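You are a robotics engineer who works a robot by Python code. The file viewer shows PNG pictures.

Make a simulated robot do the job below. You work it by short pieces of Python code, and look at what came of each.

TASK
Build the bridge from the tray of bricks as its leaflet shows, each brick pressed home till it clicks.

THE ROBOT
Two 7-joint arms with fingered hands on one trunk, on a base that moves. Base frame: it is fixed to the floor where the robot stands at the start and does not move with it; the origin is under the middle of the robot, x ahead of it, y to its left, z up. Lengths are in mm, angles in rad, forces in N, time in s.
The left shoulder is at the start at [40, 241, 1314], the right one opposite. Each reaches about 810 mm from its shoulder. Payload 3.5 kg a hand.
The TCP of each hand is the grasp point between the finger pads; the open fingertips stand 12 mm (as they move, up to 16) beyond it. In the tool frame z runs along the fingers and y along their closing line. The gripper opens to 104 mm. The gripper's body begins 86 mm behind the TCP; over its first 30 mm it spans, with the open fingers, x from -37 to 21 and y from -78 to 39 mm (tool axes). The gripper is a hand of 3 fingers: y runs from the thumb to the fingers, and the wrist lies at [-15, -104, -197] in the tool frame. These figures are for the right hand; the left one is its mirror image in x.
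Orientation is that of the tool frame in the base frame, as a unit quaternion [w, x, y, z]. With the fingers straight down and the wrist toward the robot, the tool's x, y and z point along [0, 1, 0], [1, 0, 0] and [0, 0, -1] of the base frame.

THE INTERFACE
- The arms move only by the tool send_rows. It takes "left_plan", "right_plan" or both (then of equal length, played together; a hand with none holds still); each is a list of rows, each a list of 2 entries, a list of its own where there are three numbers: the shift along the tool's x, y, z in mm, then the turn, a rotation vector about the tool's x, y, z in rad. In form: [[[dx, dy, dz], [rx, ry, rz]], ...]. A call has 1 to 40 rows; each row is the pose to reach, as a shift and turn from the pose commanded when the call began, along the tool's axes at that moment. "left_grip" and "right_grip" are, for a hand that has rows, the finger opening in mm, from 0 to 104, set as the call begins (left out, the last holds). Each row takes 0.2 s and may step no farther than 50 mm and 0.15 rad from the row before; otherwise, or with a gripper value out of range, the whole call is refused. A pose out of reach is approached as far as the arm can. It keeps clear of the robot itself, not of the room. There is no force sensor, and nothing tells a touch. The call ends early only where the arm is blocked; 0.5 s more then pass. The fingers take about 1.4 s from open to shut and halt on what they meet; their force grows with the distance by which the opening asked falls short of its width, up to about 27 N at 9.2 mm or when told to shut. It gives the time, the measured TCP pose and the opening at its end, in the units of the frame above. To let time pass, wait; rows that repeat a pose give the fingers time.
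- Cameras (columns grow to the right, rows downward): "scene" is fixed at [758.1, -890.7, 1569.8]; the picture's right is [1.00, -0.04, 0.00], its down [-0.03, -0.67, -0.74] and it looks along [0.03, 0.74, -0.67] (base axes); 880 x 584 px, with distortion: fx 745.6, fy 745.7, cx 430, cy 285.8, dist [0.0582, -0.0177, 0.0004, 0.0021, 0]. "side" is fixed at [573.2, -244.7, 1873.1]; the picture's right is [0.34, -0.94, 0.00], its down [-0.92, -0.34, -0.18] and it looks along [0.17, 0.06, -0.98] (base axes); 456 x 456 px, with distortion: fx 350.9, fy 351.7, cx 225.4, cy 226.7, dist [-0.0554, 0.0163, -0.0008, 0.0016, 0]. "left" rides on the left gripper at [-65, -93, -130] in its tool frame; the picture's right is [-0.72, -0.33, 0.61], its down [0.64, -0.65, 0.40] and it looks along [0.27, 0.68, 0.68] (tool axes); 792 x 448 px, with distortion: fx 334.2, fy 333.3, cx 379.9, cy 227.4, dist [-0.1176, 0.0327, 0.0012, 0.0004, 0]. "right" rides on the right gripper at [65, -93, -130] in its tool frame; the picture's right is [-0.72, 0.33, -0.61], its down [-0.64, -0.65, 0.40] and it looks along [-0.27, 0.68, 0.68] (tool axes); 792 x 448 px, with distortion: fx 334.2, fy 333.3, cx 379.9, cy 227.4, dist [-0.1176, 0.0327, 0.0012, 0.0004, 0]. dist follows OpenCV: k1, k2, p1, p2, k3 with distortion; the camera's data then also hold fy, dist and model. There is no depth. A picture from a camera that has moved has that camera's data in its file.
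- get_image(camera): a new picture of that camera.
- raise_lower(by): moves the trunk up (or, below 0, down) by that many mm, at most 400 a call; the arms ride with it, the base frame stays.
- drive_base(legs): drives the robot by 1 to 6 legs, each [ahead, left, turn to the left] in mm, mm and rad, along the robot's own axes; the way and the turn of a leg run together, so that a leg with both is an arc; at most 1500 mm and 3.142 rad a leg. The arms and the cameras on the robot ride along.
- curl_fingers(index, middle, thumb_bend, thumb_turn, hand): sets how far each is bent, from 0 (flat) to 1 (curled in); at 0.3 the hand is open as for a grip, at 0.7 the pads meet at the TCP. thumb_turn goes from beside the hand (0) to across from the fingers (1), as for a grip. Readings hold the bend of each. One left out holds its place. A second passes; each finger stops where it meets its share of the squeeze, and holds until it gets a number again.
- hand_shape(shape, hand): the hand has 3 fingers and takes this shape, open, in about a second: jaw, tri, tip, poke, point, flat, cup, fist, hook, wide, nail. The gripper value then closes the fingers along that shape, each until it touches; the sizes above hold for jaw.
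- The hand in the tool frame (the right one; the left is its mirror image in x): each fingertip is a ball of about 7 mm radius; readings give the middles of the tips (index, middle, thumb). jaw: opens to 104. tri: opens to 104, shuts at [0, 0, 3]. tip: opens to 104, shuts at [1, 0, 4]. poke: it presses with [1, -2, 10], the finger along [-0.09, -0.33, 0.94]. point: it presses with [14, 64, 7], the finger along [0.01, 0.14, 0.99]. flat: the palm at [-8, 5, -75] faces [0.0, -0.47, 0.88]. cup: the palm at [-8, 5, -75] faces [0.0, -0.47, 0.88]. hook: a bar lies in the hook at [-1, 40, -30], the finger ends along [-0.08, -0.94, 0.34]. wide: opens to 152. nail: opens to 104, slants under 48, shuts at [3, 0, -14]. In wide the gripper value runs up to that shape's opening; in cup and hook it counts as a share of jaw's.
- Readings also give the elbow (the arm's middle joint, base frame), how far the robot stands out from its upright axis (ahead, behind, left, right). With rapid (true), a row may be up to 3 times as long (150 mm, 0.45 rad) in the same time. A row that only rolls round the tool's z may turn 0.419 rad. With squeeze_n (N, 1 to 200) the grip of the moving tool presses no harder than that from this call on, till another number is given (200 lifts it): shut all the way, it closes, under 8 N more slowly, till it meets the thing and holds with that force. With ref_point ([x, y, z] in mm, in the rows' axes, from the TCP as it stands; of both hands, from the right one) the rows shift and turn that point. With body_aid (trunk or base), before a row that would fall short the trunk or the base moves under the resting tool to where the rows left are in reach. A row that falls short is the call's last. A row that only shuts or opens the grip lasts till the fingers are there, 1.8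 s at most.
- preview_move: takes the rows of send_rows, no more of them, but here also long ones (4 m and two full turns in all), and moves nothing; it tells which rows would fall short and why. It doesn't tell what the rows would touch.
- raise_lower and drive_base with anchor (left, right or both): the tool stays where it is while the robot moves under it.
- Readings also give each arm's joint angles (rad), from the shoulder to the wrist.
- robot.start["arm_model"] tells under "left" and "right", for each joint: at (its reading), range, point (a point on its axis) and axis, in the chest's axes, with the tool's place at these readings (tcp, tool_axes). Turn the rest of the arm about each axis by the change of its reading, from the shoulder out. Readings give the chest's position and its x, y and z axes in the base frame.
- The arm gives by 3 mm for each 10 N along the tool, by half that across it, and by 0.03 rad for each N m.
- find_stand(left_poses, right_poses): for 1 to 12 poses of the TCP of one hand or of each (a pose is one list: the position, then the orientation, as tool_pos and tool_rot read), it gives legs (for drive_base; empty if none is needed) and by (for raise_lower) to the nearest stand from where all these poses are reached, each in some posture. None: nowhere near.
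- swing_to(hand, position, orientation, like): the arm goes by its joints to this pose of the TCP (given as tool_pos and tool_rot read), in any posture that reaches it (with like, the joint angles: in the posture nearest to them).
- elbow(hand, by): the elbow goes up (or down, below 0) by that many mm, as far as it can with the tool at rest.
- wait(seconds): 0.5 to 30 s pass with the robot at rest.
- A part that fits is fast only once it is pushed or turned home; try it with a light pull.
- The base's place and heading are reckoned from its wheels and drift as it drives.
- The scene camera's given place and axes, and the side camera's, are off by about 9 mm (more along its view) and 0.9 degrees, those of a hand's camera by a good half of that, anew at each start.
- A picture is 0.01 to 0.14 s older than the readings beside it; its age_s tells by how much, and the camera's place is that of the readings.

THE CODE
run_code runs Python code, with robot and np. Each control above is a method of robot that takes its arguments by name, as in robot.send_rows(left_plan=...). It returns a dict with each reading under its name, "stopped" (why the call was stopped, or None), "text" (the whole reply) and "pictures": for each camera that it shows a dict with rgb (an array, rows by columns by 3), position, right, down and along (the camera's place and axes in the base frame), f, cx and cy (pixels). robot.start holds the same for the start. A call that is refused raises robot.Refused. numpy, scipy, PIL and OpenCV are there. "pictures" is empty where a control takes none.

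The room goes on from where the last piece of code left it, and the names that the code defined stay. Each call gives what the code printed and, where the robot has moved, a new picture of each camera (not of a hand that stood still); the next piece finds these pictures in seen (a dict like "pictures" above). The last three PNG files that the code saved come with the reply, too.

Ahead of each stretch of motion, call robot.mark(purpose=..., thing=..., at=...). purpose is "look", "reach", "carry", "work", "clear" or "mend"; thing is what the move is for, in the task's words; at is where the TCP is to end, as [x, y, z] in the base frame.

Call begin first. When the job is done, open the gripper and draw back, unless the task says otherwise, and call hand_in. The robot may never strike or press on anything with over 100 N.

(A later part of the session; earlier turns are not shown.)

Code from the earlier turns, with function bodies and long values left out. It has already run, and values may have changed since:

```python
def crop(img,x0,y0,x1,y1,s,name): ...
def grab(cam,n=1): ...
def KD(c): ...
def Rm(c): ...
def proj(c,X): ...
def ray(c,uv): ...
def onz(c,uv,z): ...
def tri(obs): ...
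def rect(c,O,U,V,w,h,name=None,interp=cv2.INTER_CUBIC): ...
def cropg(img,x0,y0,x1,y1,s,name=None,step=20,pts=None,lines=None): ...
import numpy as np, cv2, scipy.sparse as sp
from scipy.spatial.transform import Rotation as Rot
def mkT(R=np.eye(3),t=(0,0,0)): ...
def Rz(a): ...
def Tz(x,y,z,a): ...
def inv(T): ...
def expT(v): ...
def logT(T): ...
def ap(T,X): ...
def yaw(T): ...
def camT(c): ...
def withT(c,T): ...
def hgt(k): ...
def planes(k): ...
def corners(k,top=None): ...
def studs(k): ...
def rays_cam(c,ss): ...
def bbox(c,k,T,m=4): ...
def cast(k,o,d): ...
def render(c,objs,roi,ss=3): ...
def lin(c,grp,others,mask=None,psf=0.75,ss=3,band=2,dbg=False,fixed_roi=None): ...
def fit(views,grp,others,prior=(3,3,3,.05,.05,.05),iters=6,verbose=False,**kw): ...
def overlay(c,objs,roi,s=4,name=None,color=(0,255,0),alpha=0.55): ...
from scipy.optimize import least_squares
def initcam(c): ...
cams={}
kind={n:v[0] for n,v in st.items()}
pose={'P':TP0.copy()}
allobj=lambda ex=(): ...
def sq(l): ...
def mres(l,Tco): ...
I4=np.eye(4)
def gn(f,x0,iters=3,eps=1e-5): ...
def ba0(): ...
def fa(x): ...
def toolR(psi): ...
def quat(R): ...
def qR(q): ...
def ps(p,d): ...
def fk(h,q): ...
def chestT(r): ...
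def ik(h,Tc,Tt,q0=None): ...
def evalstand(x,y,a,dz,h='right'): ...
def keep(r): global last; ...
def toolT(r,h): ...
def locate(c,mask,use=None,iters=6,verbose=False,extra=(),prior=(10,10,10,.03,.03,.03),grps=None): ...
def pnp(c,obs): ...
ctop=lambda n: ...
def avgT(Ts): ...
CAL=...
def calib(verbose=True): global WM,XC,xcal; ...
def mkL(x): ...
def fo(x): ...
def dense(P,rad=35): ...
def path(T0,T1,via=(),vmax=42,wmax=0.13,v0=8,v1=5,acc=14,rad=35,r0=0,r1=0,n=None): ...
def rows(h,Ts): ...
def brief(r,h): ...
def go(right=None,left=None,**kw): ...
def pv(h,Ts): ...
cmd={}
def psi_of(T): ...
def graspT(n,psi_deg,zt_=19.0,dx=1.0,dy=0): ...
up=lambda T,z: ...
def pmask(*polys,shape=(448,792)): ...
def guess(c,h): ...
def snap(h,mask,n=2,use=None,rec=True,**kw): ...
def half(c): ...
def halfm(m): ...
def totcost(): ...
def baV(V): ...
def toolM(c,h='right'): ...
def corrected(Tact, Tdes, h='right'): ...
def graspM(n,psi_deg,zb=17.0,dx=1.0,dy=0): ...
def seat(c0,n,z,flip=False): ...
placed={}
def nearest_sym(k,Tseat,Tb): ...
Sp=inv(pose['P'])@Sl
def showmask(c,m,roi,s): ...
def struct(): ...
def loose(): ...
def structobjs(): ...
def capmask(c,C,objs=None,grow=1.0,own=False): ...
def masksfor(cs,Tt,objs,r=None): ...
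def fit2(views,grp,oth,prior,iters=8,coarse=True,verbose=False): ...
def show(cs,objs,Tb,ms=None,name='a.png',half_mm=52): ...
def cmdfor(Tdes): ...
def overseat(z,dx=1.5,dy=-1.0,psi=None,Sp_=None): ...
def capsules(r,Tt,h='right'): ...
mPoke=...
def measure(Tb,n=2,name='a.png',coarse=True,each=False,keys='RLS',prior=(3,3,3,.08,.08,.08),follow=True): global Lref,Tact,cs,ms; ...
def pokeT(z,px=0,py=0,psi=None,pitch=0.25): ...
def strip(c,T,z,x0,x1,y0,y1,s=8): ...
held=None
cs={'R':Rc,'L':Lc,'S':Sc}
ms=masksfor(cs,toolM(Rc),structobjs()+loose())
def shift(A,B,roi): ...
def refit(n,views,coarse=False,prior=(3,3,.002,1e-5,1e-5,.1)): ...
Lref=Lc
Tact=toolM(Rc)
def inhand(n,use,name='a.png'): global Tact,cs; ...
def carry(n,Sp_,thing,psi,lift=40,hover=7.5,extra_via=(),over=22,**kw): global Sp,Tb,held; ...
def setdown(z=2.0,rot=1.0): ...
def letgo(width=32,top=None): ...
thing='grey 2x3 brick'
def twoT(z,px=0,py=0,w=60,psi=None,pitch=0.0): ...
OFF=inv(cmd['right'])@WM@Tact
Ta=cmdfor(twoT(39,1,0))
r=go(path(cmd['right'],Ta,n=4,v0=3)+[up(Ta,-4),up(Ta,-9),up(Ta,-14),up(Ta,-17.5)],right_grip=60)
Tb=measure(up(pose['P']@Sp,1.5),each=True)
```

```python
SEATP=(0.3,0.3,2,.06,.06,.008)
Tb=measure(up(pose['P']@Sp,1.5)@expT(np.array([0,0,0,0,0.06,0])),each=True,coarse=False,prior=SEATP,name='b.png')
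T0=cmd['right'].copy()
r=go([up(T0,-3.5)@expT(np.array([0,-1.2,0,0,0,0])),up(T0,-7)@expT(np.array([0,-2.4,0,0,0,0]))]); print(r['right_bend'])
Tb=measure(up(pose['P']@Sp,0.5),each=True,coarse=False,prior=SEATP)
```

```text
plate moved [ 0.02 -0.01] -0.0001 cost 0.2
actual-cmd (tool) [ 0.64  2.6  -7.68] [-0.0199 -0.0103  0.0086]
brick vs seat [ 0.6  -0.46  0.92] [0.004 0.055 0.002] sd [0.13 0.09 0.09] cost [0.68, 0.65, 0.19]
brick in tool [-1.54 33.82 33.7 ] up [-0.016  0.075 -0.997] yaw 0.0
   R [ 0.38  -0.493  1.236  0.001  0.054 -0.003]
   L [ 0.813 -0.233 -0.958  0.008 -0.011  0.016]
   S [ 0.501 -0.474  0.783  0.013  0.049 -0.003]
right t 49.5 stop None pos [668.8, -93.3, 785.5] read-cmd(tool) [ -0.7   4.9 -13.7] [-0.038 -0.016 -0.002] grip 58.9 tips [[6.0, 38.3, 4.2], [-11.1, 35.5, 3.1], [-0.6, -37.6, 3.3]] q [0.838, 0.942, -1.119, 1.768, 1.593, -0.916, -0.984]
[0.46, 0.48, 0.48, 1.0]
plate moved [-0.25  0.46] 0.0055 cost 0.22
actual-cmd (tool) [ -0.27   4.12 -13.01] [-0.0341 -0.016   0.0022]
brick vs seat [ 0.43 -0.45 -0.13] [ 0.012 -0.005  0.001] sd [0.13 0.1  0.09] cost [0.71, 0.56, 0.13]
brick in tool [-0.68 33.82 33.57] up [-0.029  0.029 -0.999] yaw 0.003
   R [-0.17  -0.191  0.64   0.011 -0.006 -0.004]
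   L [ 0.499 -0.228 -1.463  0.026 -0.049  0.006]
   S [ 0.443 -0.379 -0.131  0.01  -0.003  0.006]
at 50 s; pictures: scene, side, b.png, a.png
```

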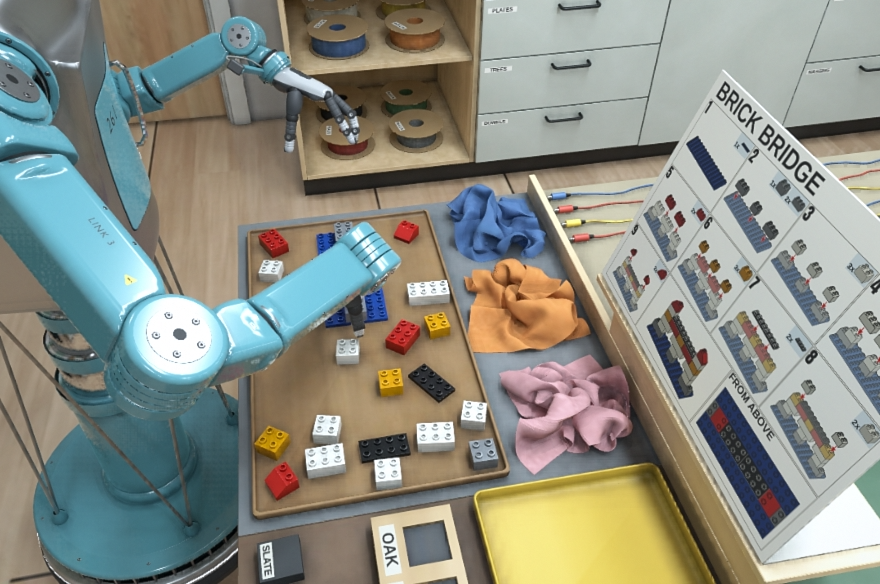

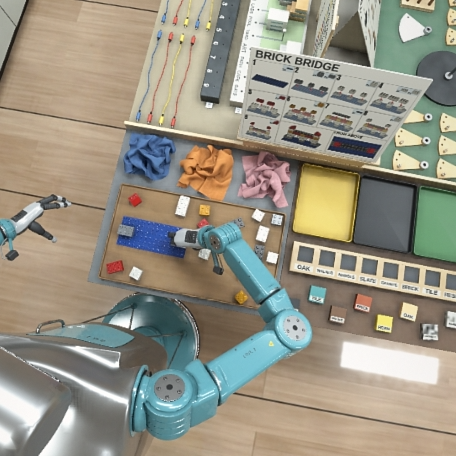

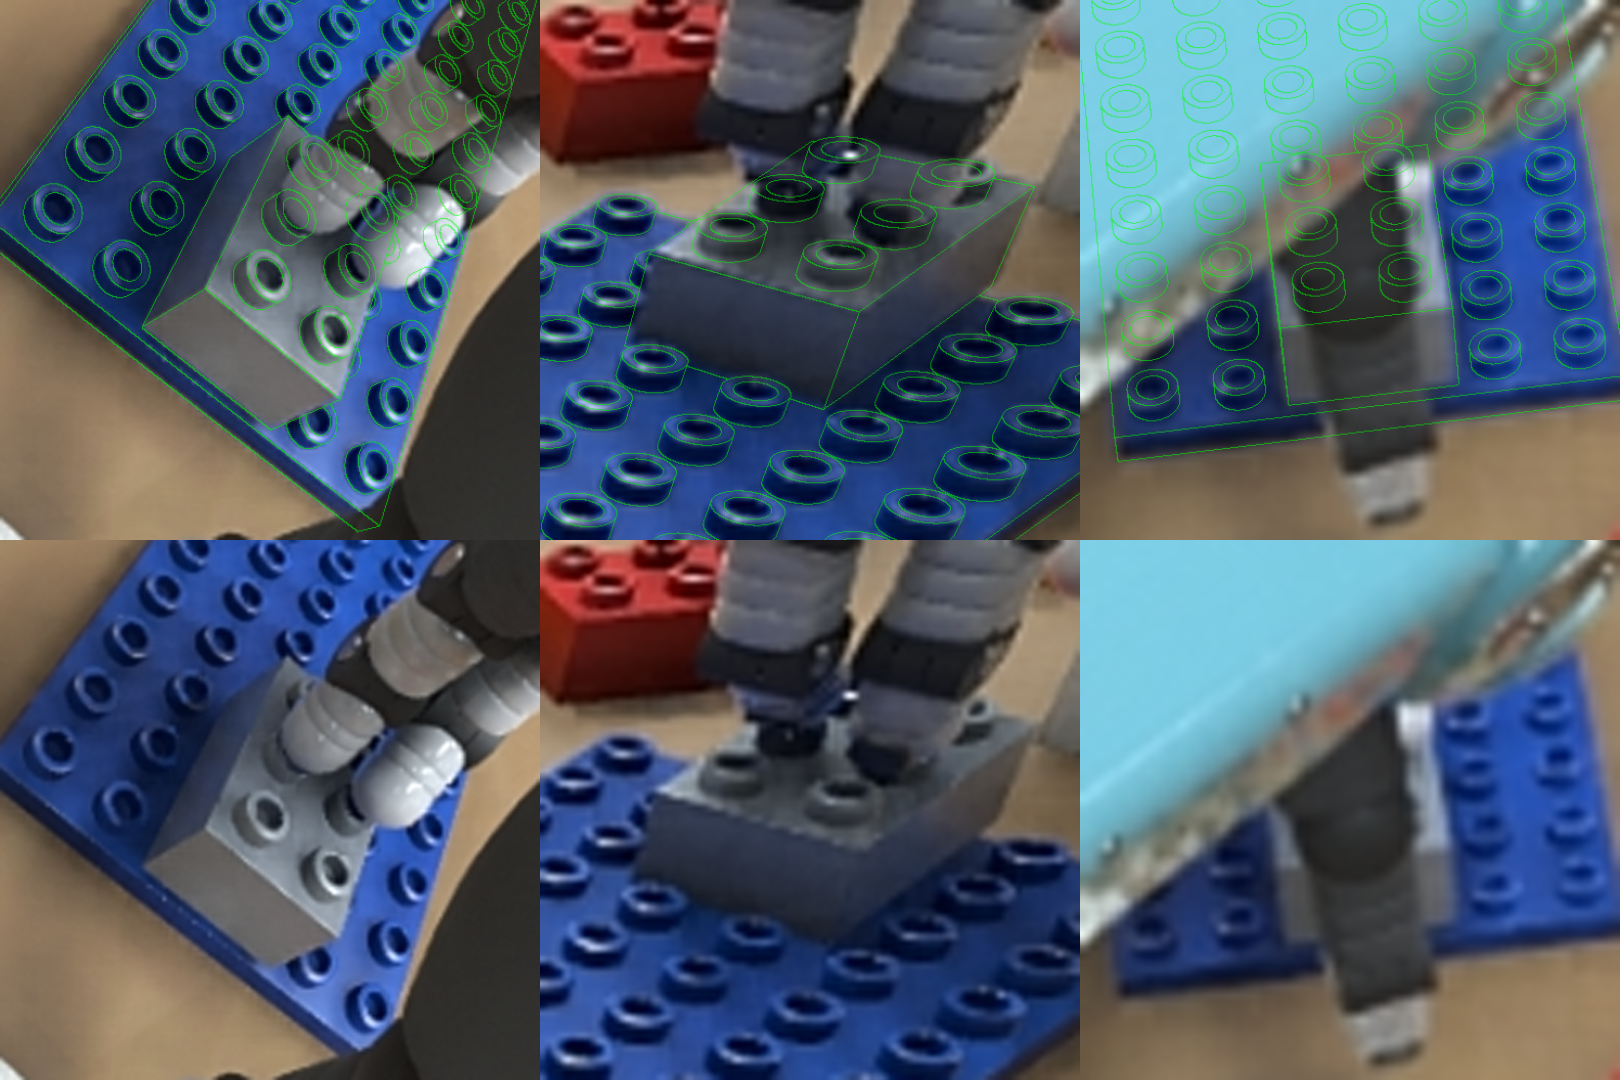

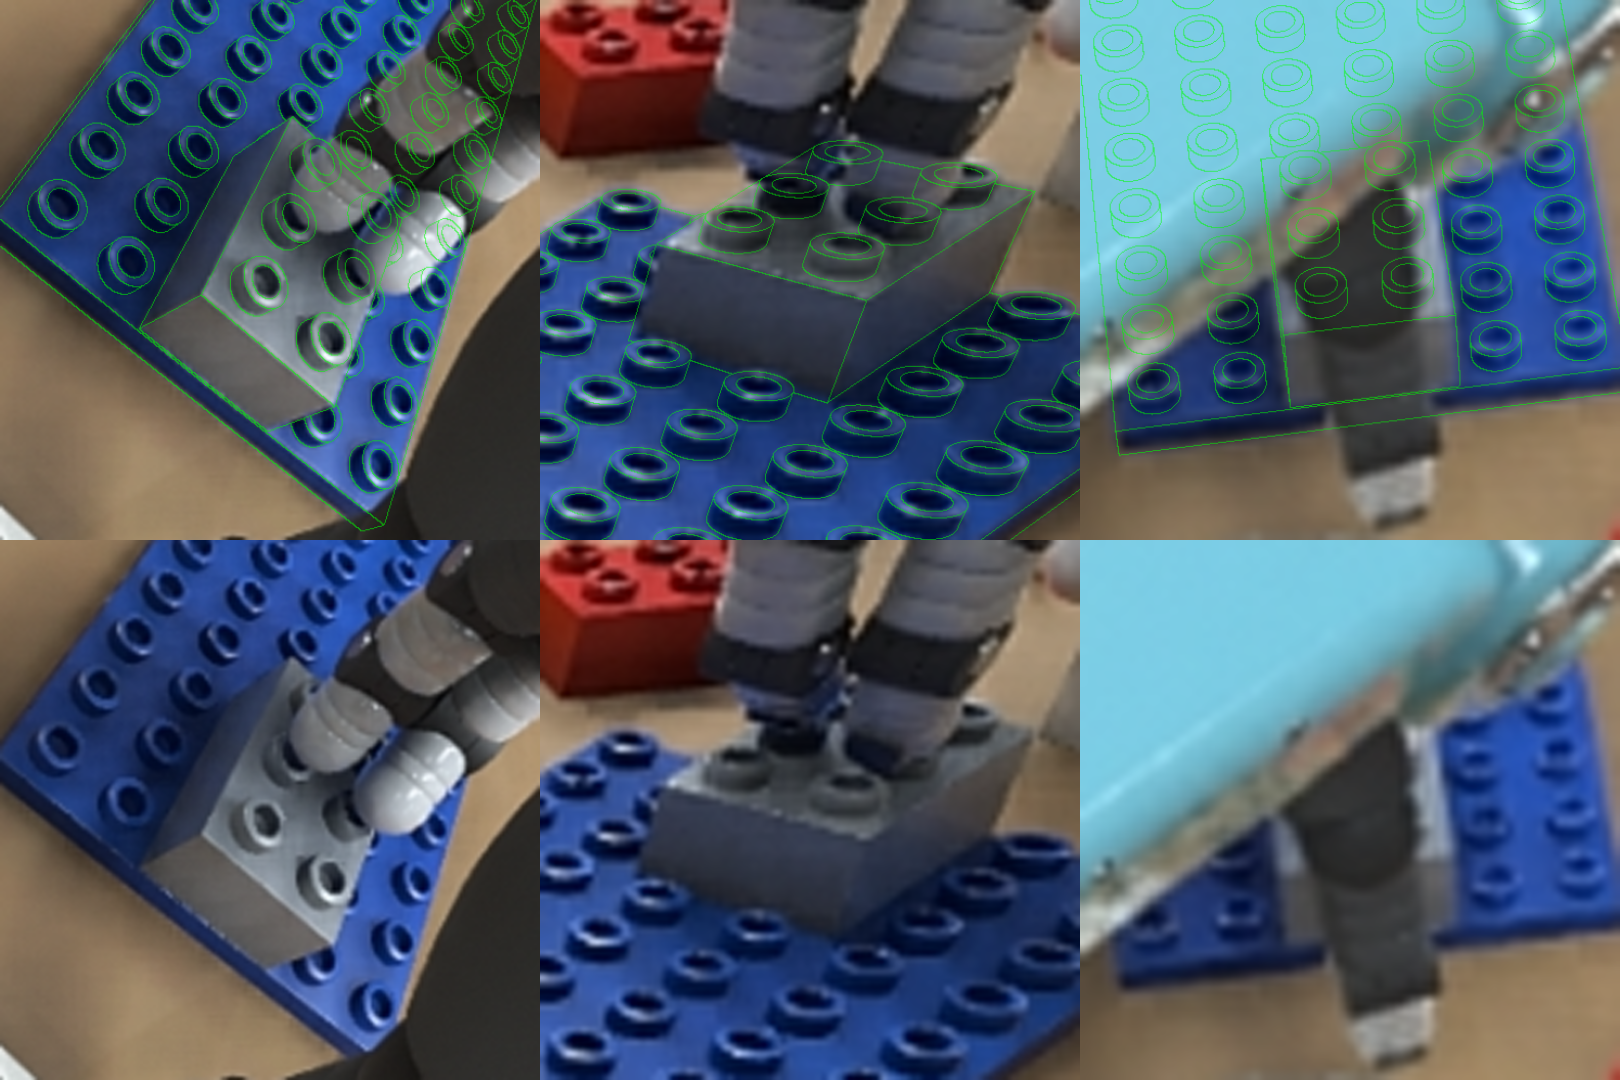

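```python
def measure(Tb,n=2,name='a.png',coarse=True,each=False,keys='RLS',prior=(3,3,3,.08,.08,.08),follow=True):
    global cs,ms,Tact,Lref
    cs={}; R_=grab('right',n); cs['R']=guess(R_,'right')
    if 'L' in keys: cs['L']=guess(grab('left',n),'left')
    cs['S']=withT(grab('scene',n),camT(cams['S']))
    def mk():
        hb=[(kind[held],Tb)] if held else []; ms=masksfor(cs,toolM(cs['R']),structobjs()+loose()+hb)
        if last['right_shape']=='poke': ms['R']|=mPoke
        return hb,ms
    hb,ms=mk(); P0=pose['P'].copy()
    Tp,Ls,_=fit2([(cs['S'],ms['S'])],struct(),loose()+hb,prior=(5,5,.002,1e-5,1e-5,.05),coarse=coarse)
    pose['P']=Tp; d=logT(inv(P0)@Tp); print('plate moved',d[:2].round(2),d[5].round(4),'cost',round(Ls[0]['cost'],2))
    if held and follow: Tb=Tp@inv(P0)@Tb
    hb,ms=mk(); pr=(3,3,3,.008,.008,.008)
    for k in cs:
        if k!='S': c2,_=locate(half(cs[k]),halfm(ms[k]),grps=[(*struct(),loose()+hb)],iters=8,prior=pr); cs[k]=withT(cs[k],camT(c2))
    for it in range(2):
        hb,ms=mk()
        for k in cs:
            if k!='S': cs[k],_=locate(cs[k],ms[k],grps=[(*struct(),loose()+hb)],iters=6,prior=pr)
        if held: Tb,Ls,C=fit2([(cs[k],ms[k]) for k in cs if k in keys],(Tb,[(kind[held],I4)]),structobjs()+loose(),prior=prior,coarse=coarse and it==0)
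    Tact=toolM(cs['R']); d=logT(inv(cmd['right'])@WM@Tact)
    print('actual-cmd (tool)',d[:3].round(2),d[3:].round(4))
    if held:
        d=logT(inv(pose['P']@Sp)@Tb); print('brick vs seat',d[:3].round(2),d[3:].round(3),'sd',np.sqrt(np.diag(C))[:3].round(2),'cost',[round(l['cost'],2) for l in Ls if l])
        Ti=inv(Tact)@Tb; print('brick in tool',Ti[:3,3].round(2),'up',Ti[:3,2].round(3),'yaw',round(((yaw(Ti)+np.pi/4)%(np.pi/2))-np.pi/4,3))
        if each:
            for k in cs:
                T2,_,_=fit([(cs[k],ms[k])],(Tb,[(kind[held],I4)]),structobjs()+loose(),prior=np.minimum(prior,(1,1,1,.03,.03,.03))); print('  ',k,logT(inv(pose['P']@Sp)@T2).round(3))
        show(cs,structobjs()+[(kind[held],Tb)],Tb,None,name)
    return Tb
OFF0=mkT(Rot.from_rotvec([0,0.003,-0.001]).as_matrix(),(0.9,-1.0,-0.6))
def reach(n,psi,thing_,w,zb=17,dx=1.5,dy=0,hover=26,lift=55,over=25,extra_via=(),back=(0,0,0),**kw):
    global held,OFF,thing,gspec
    if held: placed[held]=Sp.copy()
    held=None; OFF=OFF0.copy(); thing=thing_; gspec=(n,psi,zb,dx,dy)
    Tg=cmdfor(graspM(*gspec)); Th=up(Tg,hover); p0=cmd['right'][:3,3]; b=cmd['right'][:3,:3]@np.array(back,float)
    robot.mark(purpose='reach',thing=thing,at=Tg[:3,3].round().tolist())
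    pl=path(cmd['right'],Th,via=[p0+b+[0,0,lift],*extra_via,Th[:3,3]+[0,0,over]],r0=28,r1=5,v0=8,**kw)
    t=robot.preview_move(right_plan=rows('right',pl))['text']; print(len(pl),t.split('\n')[0])
    if not t.startswith('every row'): print(t); return
    return go(pl,right_grip=w)
def athover(use,name='a.png',cal=True):
    """locate the hand camera over the brick to be taken, refit the bricks seen"""
    global cs,Tact,OFF,ms
    R_=grab('right',2); cs={'R':guess(R_,'right'),'S':withT(grab('scene',2),camT(cams['S']))}
    ms=masksfor(cs,toolM(cs['R']),structobjs()+loose())
    Tp,Ls,_=fit2([(cs['S'],ms['S'])],struct(),loose(),prior=(3,3,.002,1e-5,1e-5,.03),coarse=False); d=logT(inv(pose['P'])@Tp); pose['P']=Tp; print('plate moved',d[:2].round(2),d[5].round(4),round(Ls[0]['cost'],2))
    o={n:refit(n,[(cs['S'],ms['S'])],prior=(1,1,.002,1e-5,1e-5,.02)) for n in pose if n!='P'}
    print({n:v for n,v in o.items() if np.abs(v[0]).max()>0.45 or abs(v[1])>0.02 or (v[2] and v[2][0]>0.65)})
    pr=(2,2,2,.005,.005,.005)
    c2,_=locate(half(cs['R']),halfm(ms['R']),use=use,extra=structobjs()[1:],iters=8,prior=pr); cs['R']=withT(R_,camT(c2))
    for it in range(2):
        cs['R'],_=locate(cs['R'],ms['R'],use=use,extra=structobjs()[1:],iters=5,prior=pr)
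        o={n:refit(n,[(cs[k],ms[k]) for k in cs],prior=(1,1,.002,1e-5,1e-5,.03)) for n in use if n!='P'}
    print(o)
    if cal: CAL.append(('right',1,toolT(last,'right'),camT(R_),camT(cs['R'])))
    Tact=toolM(cs['R']); OFF=inv(cmd['right'])@WM@Tact; print('actual-cmd',logT(OFF).round(3))
    show(cs,structobjs()+loose(),pose[gspec[0]],None,name,half_mm=65)
r=reach('G3',8,'grey 2x2 brick',42,zb=18.3,back=(0,4,0),lift=62,over=35)
athover(['G3','W3','V1','K1','K2','Y2'])
```

```text
16 every row is in reach
right t 53.1 stop None pos [842.5, -328.1, 790.6] read-cmd(tool) [-0.2 -1.2 -0.7] [ 0.002  0.002 -0.001] grip 42.9 tips [[5.8, 27.6, 3.9], [-10.7, 27.8, 4.6], [0.3, -29.1, 3.5]] q [0.766, 1.155, -0.963, 1.491, 0.909, -0.679, 0.55]
plate moved [-0.48  0.32] 0.0043 0.31
{'V4': ([-0.1, -0.6], np.float64(0.005), [0.54]), 'Y1': ([0.0, -0.9], np.float64(-0.011), [0.28]), 'W3': ([0.3, -0.7], np.float64(0.001), [0.3]), 'V1': ([-0.4, -0.5], np.float64(0.002), [0.5]), 'G3': ([-0.3, -0.8], np.float64(-0.007), [0.3]), 'K2': ([-0.1, -0.5], np.float64(-0.005), [0.2])}
{'G3': ([0.0, 0.0], np.float64(0.0), [0.47, 0.3]), 'W3': ([0.0, -0.0], np.float64(0.0), [0.4, 0.29]), 'V1': ([-0.0, 0.0], np.float64(0.0), [0.63, 0.52]), 'K1': ([-0.0, -0.0], np.float64(0.001), [0.91]), 'K2': ([-0.0, 0.0], np.float64(-0.0), [0.12, 0.2]), 'Y2': ([0.0, 0.0], np.float64(0.0), [])}
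actual-cmd [ 1.015  0.864 -0.547  0.011  0.006 -0.001]
at 53 s; pictures: scene, right, side, a.png
```

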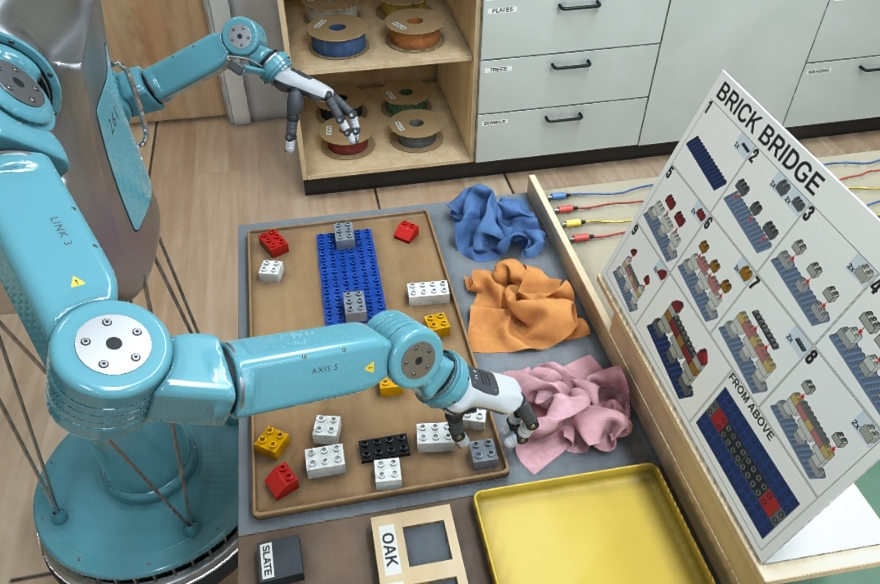

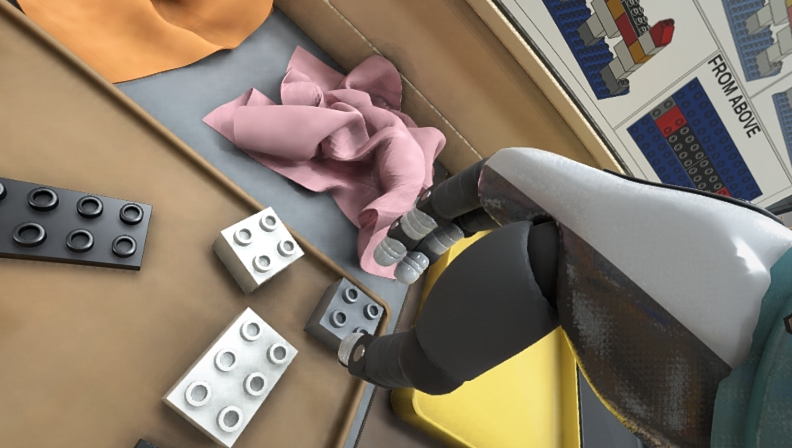

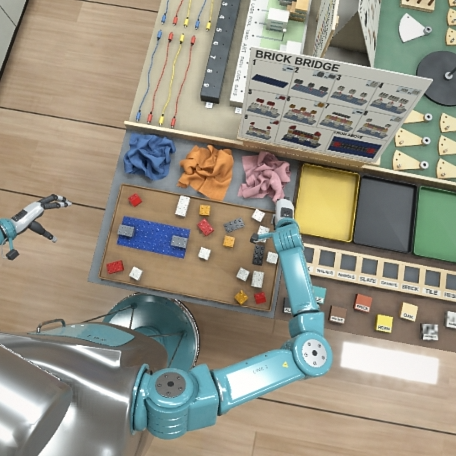

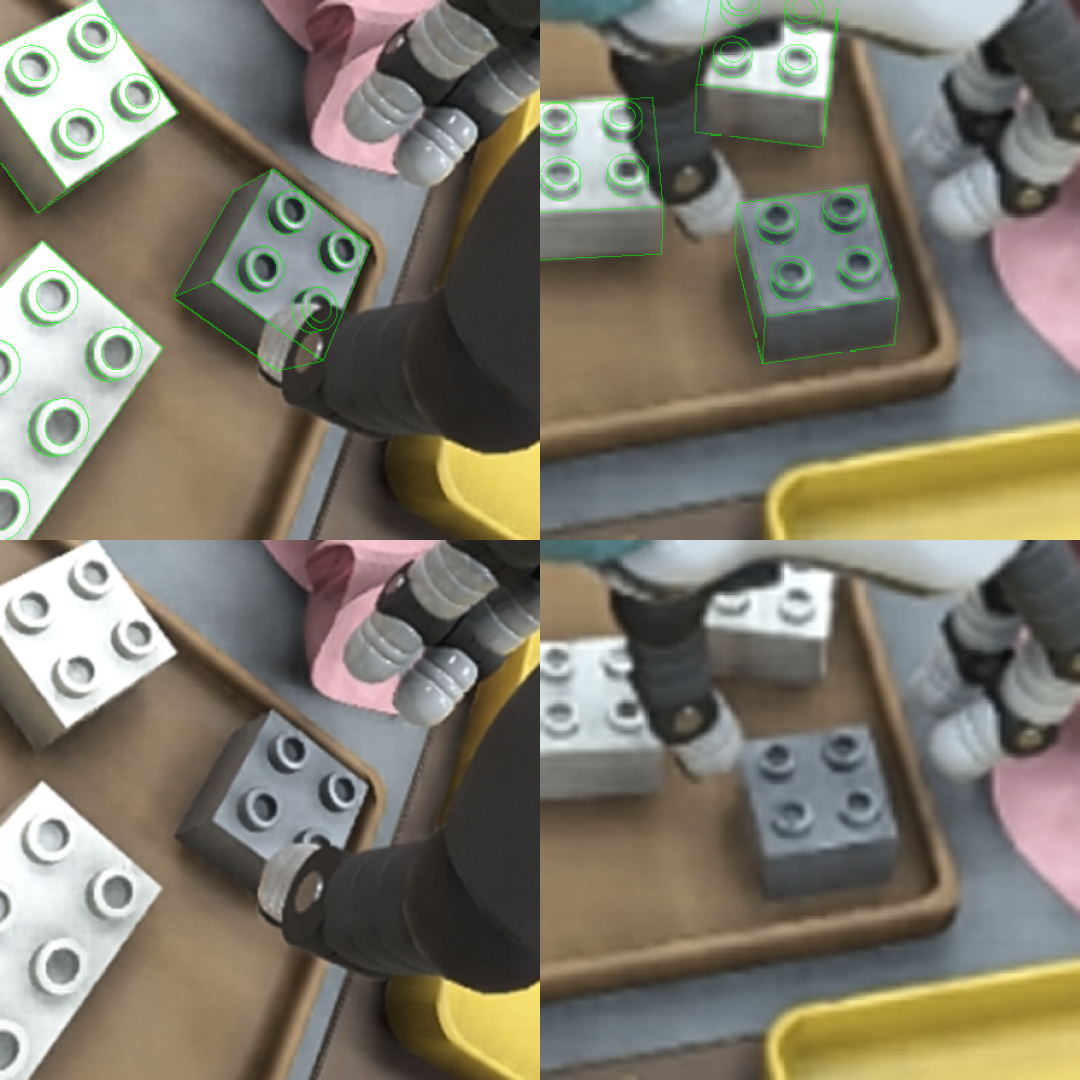

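```python
def grasp(sq=8,grip=0,dz=0,w=None):
    global OFF
    OFF=mkT(OFF0[:3,:3],OFF[:3,3]+[0.3,0,-0.6])
    T1=cmdfor(up(graspM(*gspec),dz))
    r=go(path(cmd['right'],T1,v1=4),**({'right_grip':w} if w else {}))
    r=go([cmd['right']],right_grip=grip,squeeze_n=sq); return r
r=grasp()
Tb,Tin=inhand('G3',['W3','V1','K1'])
```

```text
right t 54.2 stop None pos [840.9, -328.3, 766.3] read-cmd(tool) [ 0.7 -0.4 -3. ] [-0.004  0.002  0.006] grip 43.1 tips [[5.8, 27.6, 3.9], [-10.8, 27.9, 3.4], [0.3, -29.1, 3.5]] q [0.728, 1.119, -0.967, 1.44, 0.862, -0.623, 0.569]
right t 55.9 stop None pos [841.3, -328.0, 765.8] read-cmd(tool) [ 0.9  0.1 -2.5] [-0.007  0.002  0.005] grip 29.7 tips [[6.1, 26.3, 4.1], [-11.4, 22.2, 4.0], [1.2, -19.2, 3.5]] q [0.726, 1.119, -0.965, 1.44, 0.86, -0.621, 0.572]
actual-cmd [ 1.195  1.379 -1.731 -0.     0.007  0.006] brick moved [ 3.642  0.602  0.695  0.006  0.023 -0.148]
brick in tool [-0.83  3.13 18.19] up [-0.003  0.022 -1.   ] yaw 0.141 [0.35, 0.37]
at 56 s; pictures: scene, right, side, a.png
```

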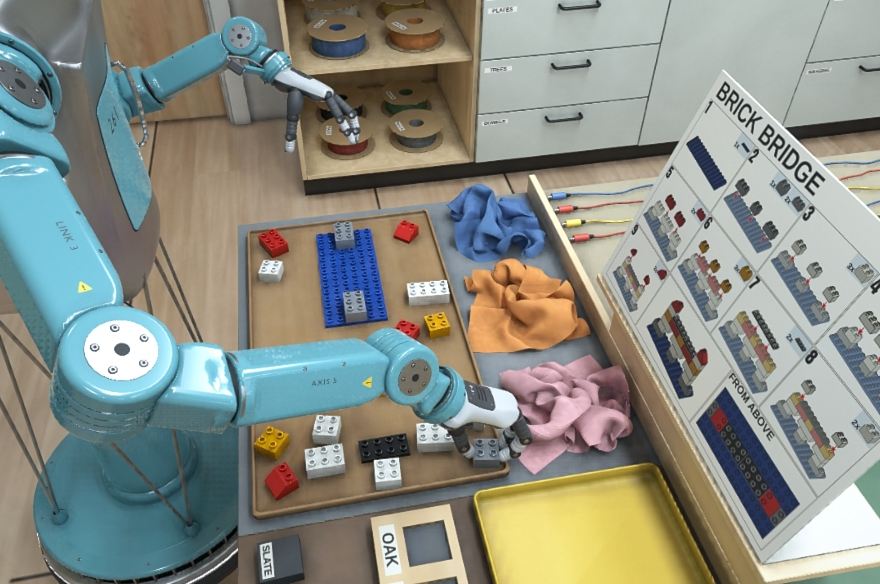

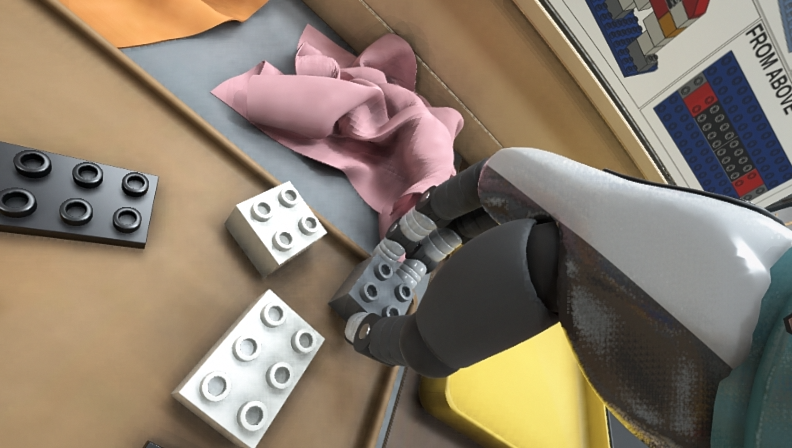

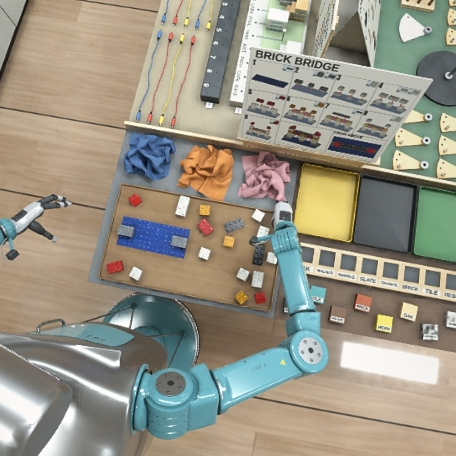

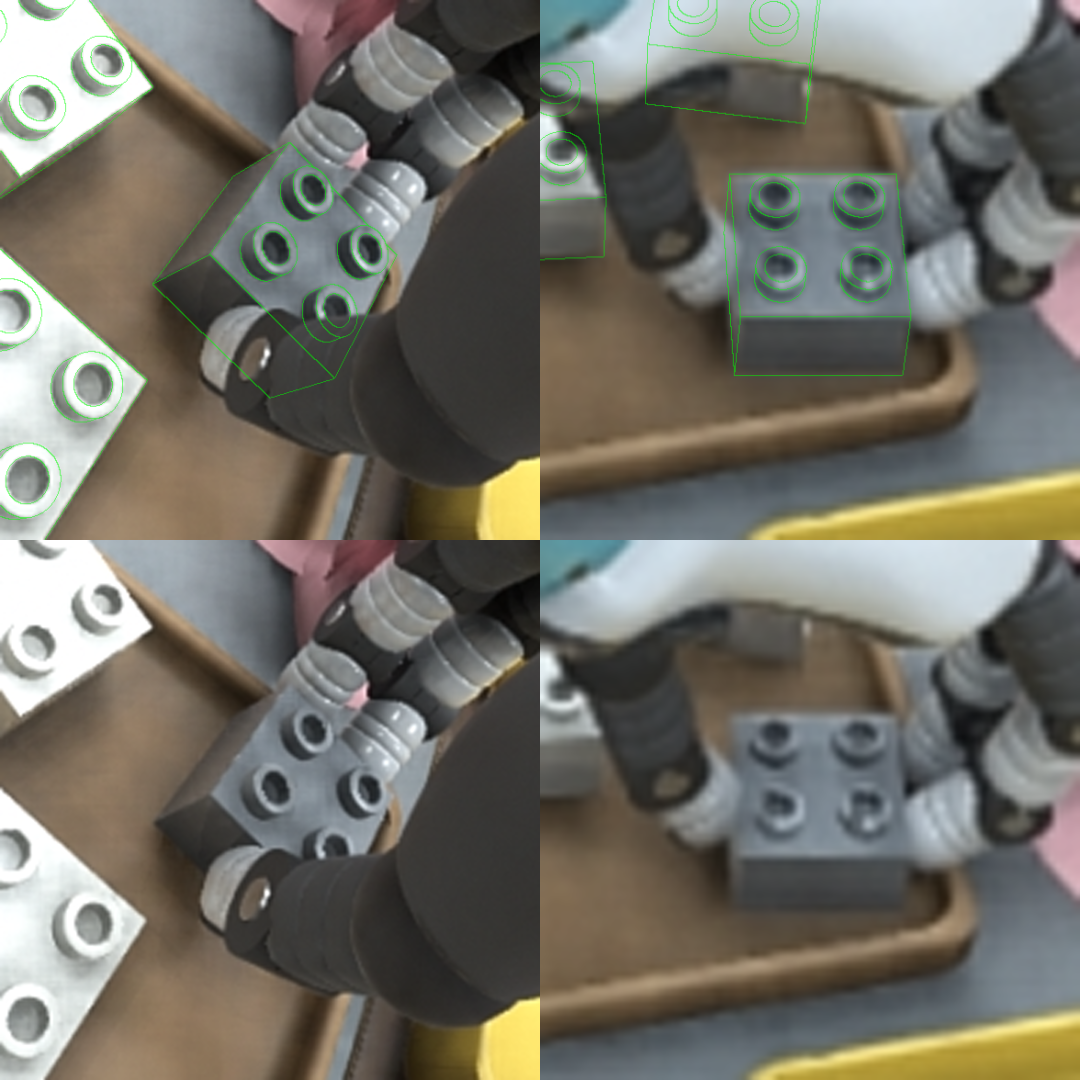

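```python
T0=cmd['right'].copy()
robot.mark(purpose='carry',thing=thing,at=cmdfor(up(pose['P']@seat(6,2,0),21))[:3,3].round().tolist())
r=go([up(T0,1.5),up(T0,3),up(T0,4.5),up(T0,6)])
pose['G3']=up(Tb,3)
Tb,Tin=inhand('G3',['W3','V1','K1'])
```

```text
right t 57.1 stop None pos [839.8, -328.6, 768.3] read-cmd(tool) [ 0.5 -1.5  1. ] [0.003 0.001 0.003] grip 29.7 tips [[5.7, 24.7, 4.2], [-11.4, 22.2, 4.0], [1.2, -19.2, 3.5]] q [0.73, 1.127, -0.963, 1.452, 0.871, -0.637, 0.569]
actual-cmd [0.788 0.475 0.509 0.008 0.005 0.005] brick moved [-1.097 -0.897  0.318  0.011 -0.     0.033]
brick in tool [-1.12  2.97 18.59] up [-0.015  0.012 -1.   ] yaw 0.11 [0.35, 0.4]
at 57 s; pictures: scene, right, side, a.png
```

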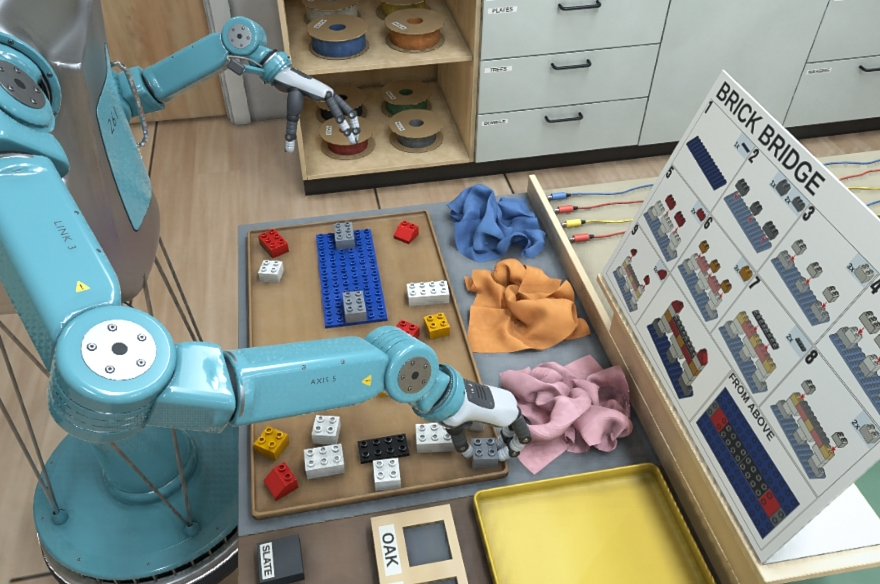

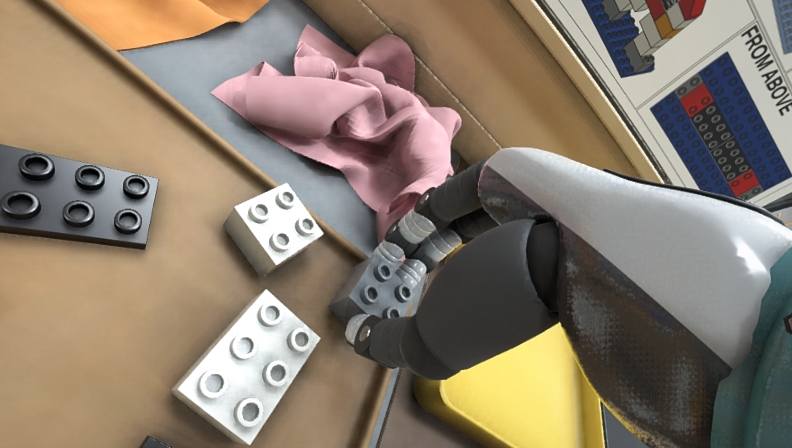

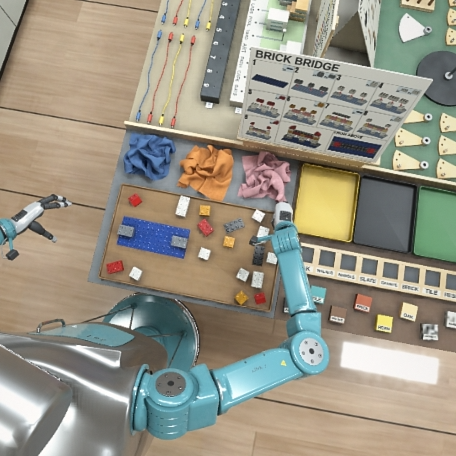

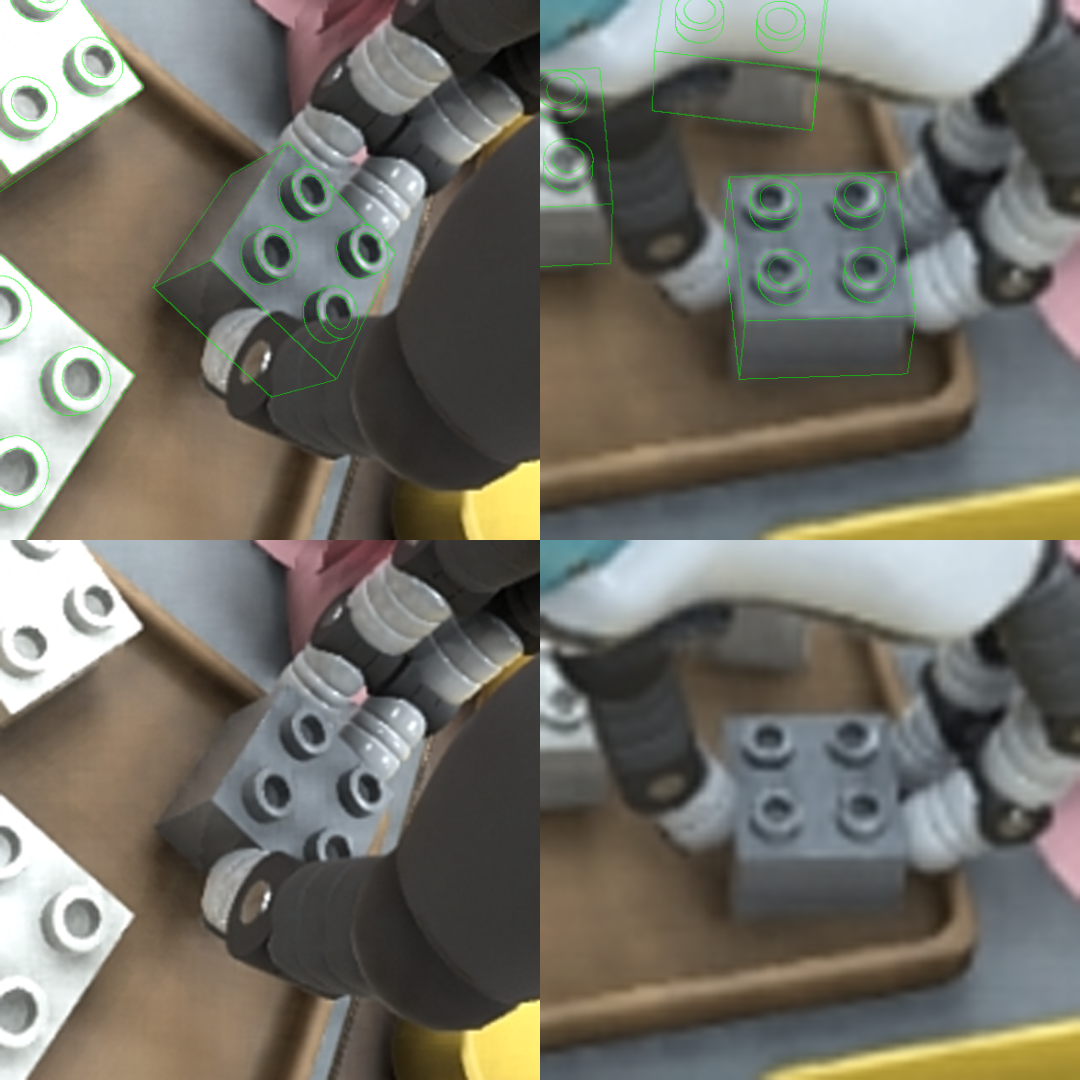

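```python
def remap(skip=()):
    c=withT(grab('scene',2),camT(cams['S'])); m=capmask(c,capsules(last,inv(WM)@toolT(last,'right')),structobjs()+loose(),grow=2)
    Tp,Ls,_=fit2([(c,m)],struct(),loose(),prior=(4,4,.002,1e-5,1e-5,.03)); d=logT(inv(pose['P'])@Tp); pose['P']=Tp; print('plate moved',d[:2].round(2),d[5].round(4),round(Ls[0]['cost'],2))
    old={n:pose[n].copy() for n in pose}; ok={}
    for n in pose:
        if n=='P' or n in skip: continue
        T,Ls,C=fit2([(c,m)],(pose[n],[(kind[n],I4)]),structobjs()+[(kind[k],pose[k]) for k in pose if k not in ('P',n)],prior=(2,2,.002,1e-5,1e-5,.02))
        if Ls[0] and np.sqrt(C[0,0]+C[1,1])<0.45: ok[n]=(T,Ls[0]['cost'])
    A=np.array([old[n][:2,3] for n in ok]); B=np.array([ok[n][0][:2,3] for n in ok]); c0=A.mean(0)
    f=lambda x:((A-c0)@Rz(x[2])[:2,:2].T+c0+x[:2]-B).ravel()
    x=least_squares(f,np.zeros(3),loss='cauchy',f_scale=0.4).x; Sh=mkT(t=(*c0,0))@Tz(x[0],x[1],0,x[2])@mkT(t=(*-c0,0)); print('tray moved',x.round(4))
    for n in pose:
        if n=='P' or n in skip: continue
        pose[n]=Sh@old[n]
        if n in ok:
            d=logT(inv(pose[n])@ok[n][0])
            if np.abs(d[:2]).max()>0.8 or abs(d[5])>0.04 or ok[n][1]>0.7: print('  differs',n,d.round(2),round(ok[n][1],2)); pose[n]=ok[n][0]
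    print('  hidden',[n for n in pose if n not in ok and n!='P'])
    return c
remap(skip=['G3']); Tb,Tin=inhand('G3',['W3','V1','K1'])
OFF=OFF0.copy()
r=carry('G3',seat(6,2,0),thing,12,lift=50,over=45)
Tb=measure(Tb,each=True)
```

```text
plate moved [-0.03  0.55] -0.0017 0.33
tray moved [-0.8602 -0.266  -0.0022]
  hidden ['R2', 'W2', 'Y2', 'K1', 'W3', 'G3']
actual-cmd [ 0.325 -0.81   0.485  0.008  0.005  0.007] brick moved [-2.572 -1.431  0.635  0.009  0.002  0.032]
brick in tool [-0.96  2.71 18.27] up [-0.015  0.015 -1.   ] yaw 0.108 [0.32, 0.31]
psi 15.0 rows 14
right t 60.3 stop None pos [646.0, 27.8, 778.4] read-cmd(tool) [ 1.9 -1.4 -0.7] [ 0.001 -0.     0.001] grip 30.3 tips [[5.6, 24.1, 3.4], [-11.4, 22.2, 4.0], [1.0, -19.4, 2.5]] q [0.703, 0.45, -1.253, 2.002, 0.044, -1.538, 1.246]
plate moved [ 0.03 -0.05] -0.0011 cost 0.34
actual-cmd (tool) [ 1.41 -2.54  0.02] [ 0.0036  0.0012 -0.0006]
brick vs seat [-2.15  0.47  7.22] [0.016 0.002 0.017] sd [0.08 0.08 0.06] cost [0.38, 0.47, 0.35]
brick in tool [-0.72  2.29 17.87] up [-0.033  0.012 -0.999] yaw 0.092
   R [-2.476  0.675  7.535  0.02   0.004  0.017]
   L [-1.949  0.237  7.138  0.013  0.004  0.018]
   S [-2.287  0.596  7.266  0.018 -0.01   0.011]
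at 60 s; pictures: scene, right, side, a.png
```

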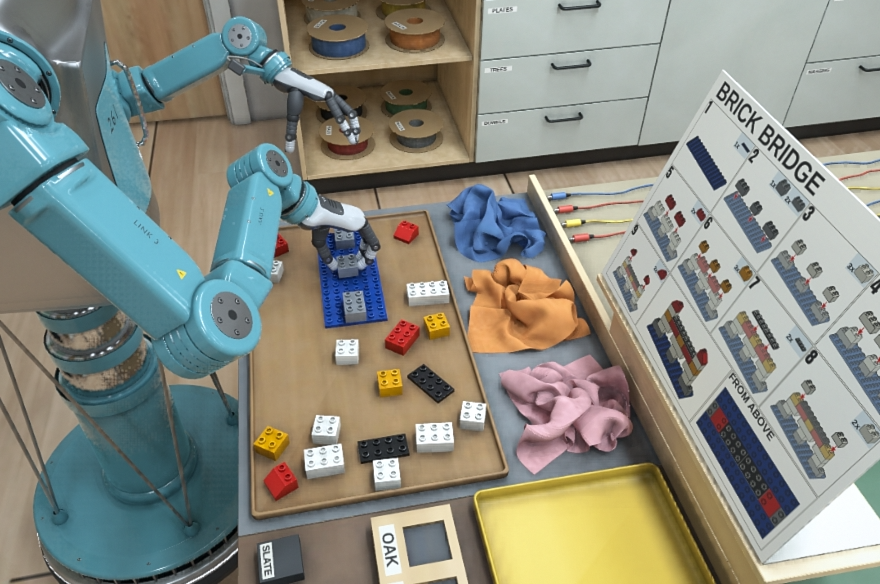

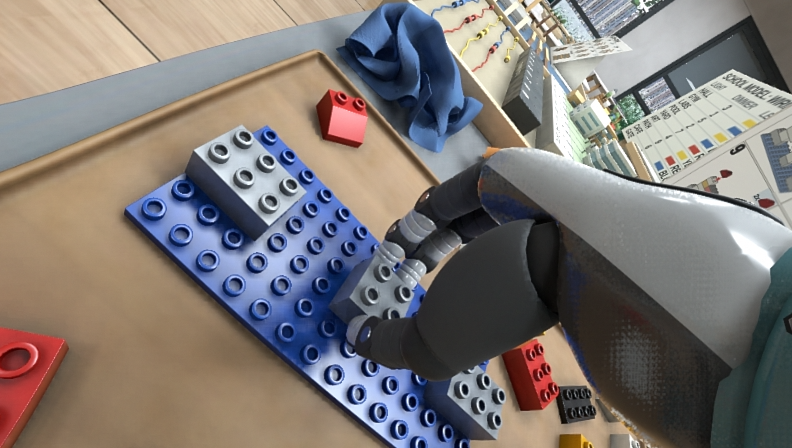

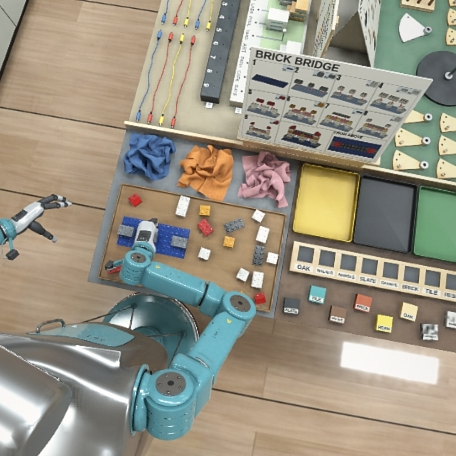

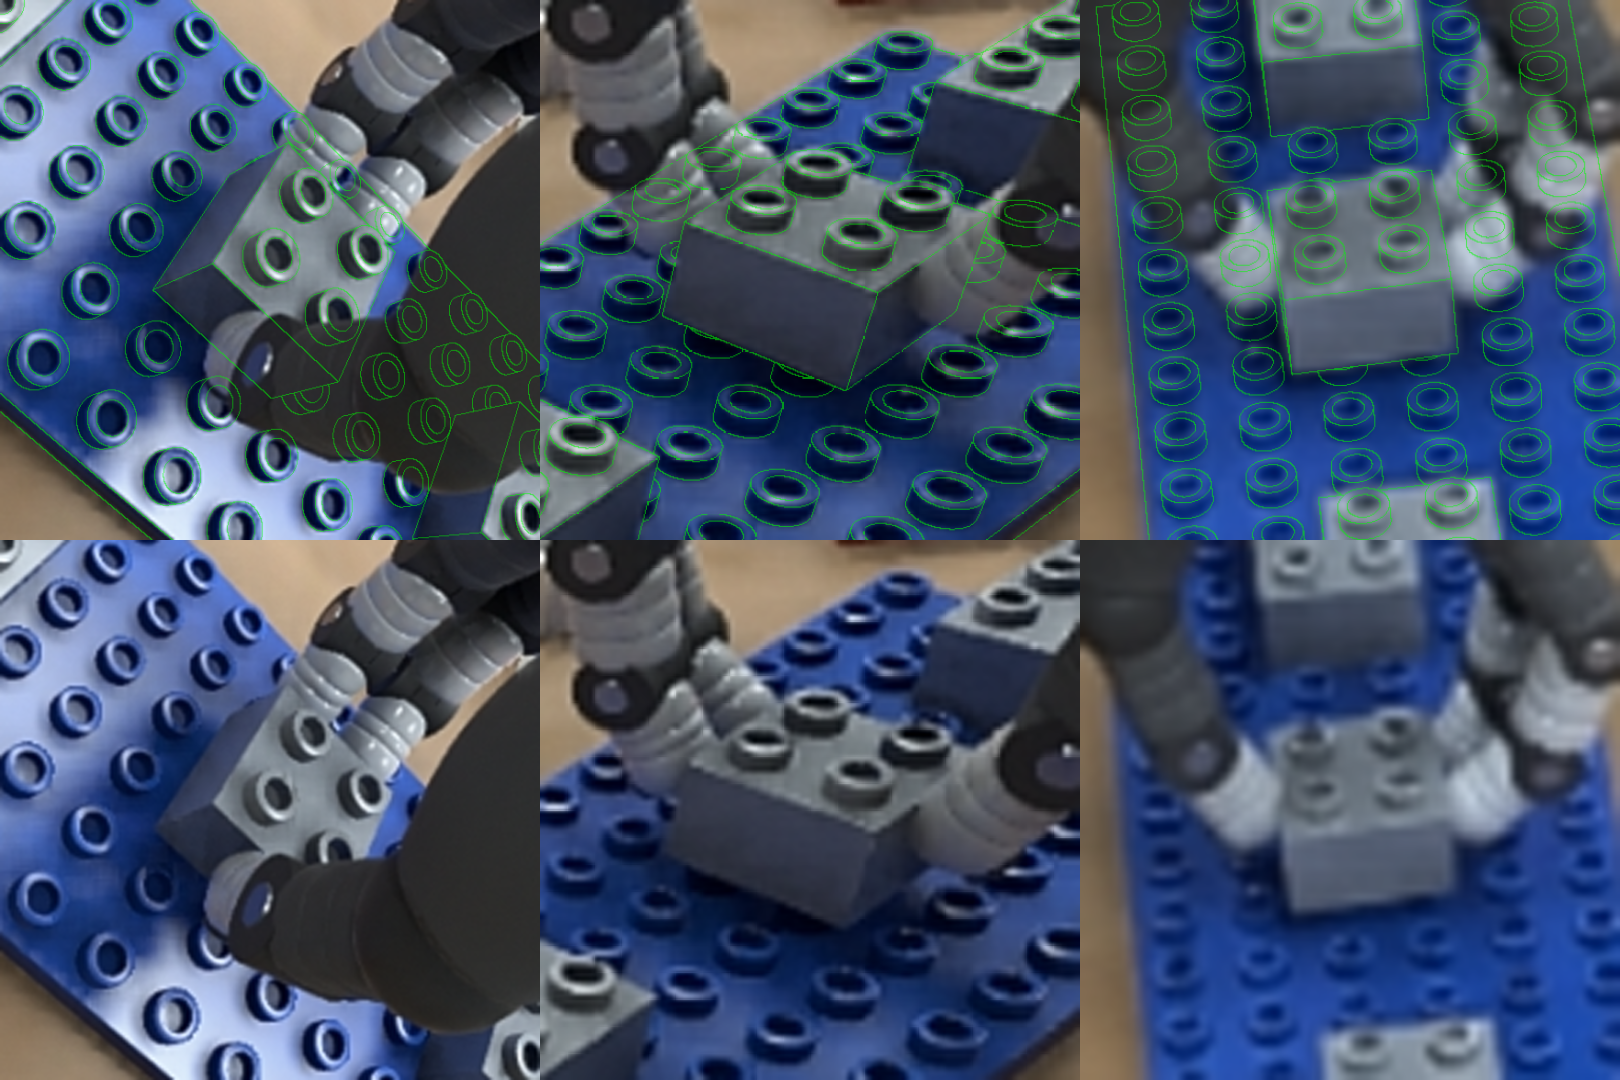

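```python
r=setdown()
Tb=measure(up(pose['P']@Sp,3.2),coarse=False)
```

```text
right t 61.4 stop None pos [647.4, 28.3, 772.7] read-cmd(tool) [ 2.4 -2.1 -0.3] [-0.005 -0.002 -0.001] grip 26.2 tips [[6.7, 22.7, 2.7], [-11.2, 19.8, 4.9], [0.9, -14.7, 2.4]] q [0.702, 0.433, -1.258, 1.976, 0.023, -1.548, 1.251]
plate moved [-0.02  0.02] 0.0004 cost 0.33
actual-cmd (tool) [ 1.24 -1.48 -0.84] [-0.0032  0.0006 -0.0008]
brick vs seat [2.35 0.75 4.24] [-0.002  0.013 -0.064] sd [0.1  0.09 0.07] cost [0.37, 0.48, 0.4]
brick in tool [-0.13  3.49 16.52] up [-0.033  0.032 -0.999] yaw 0.155
at 62 s; pictures: scene, right, side, a.png
```

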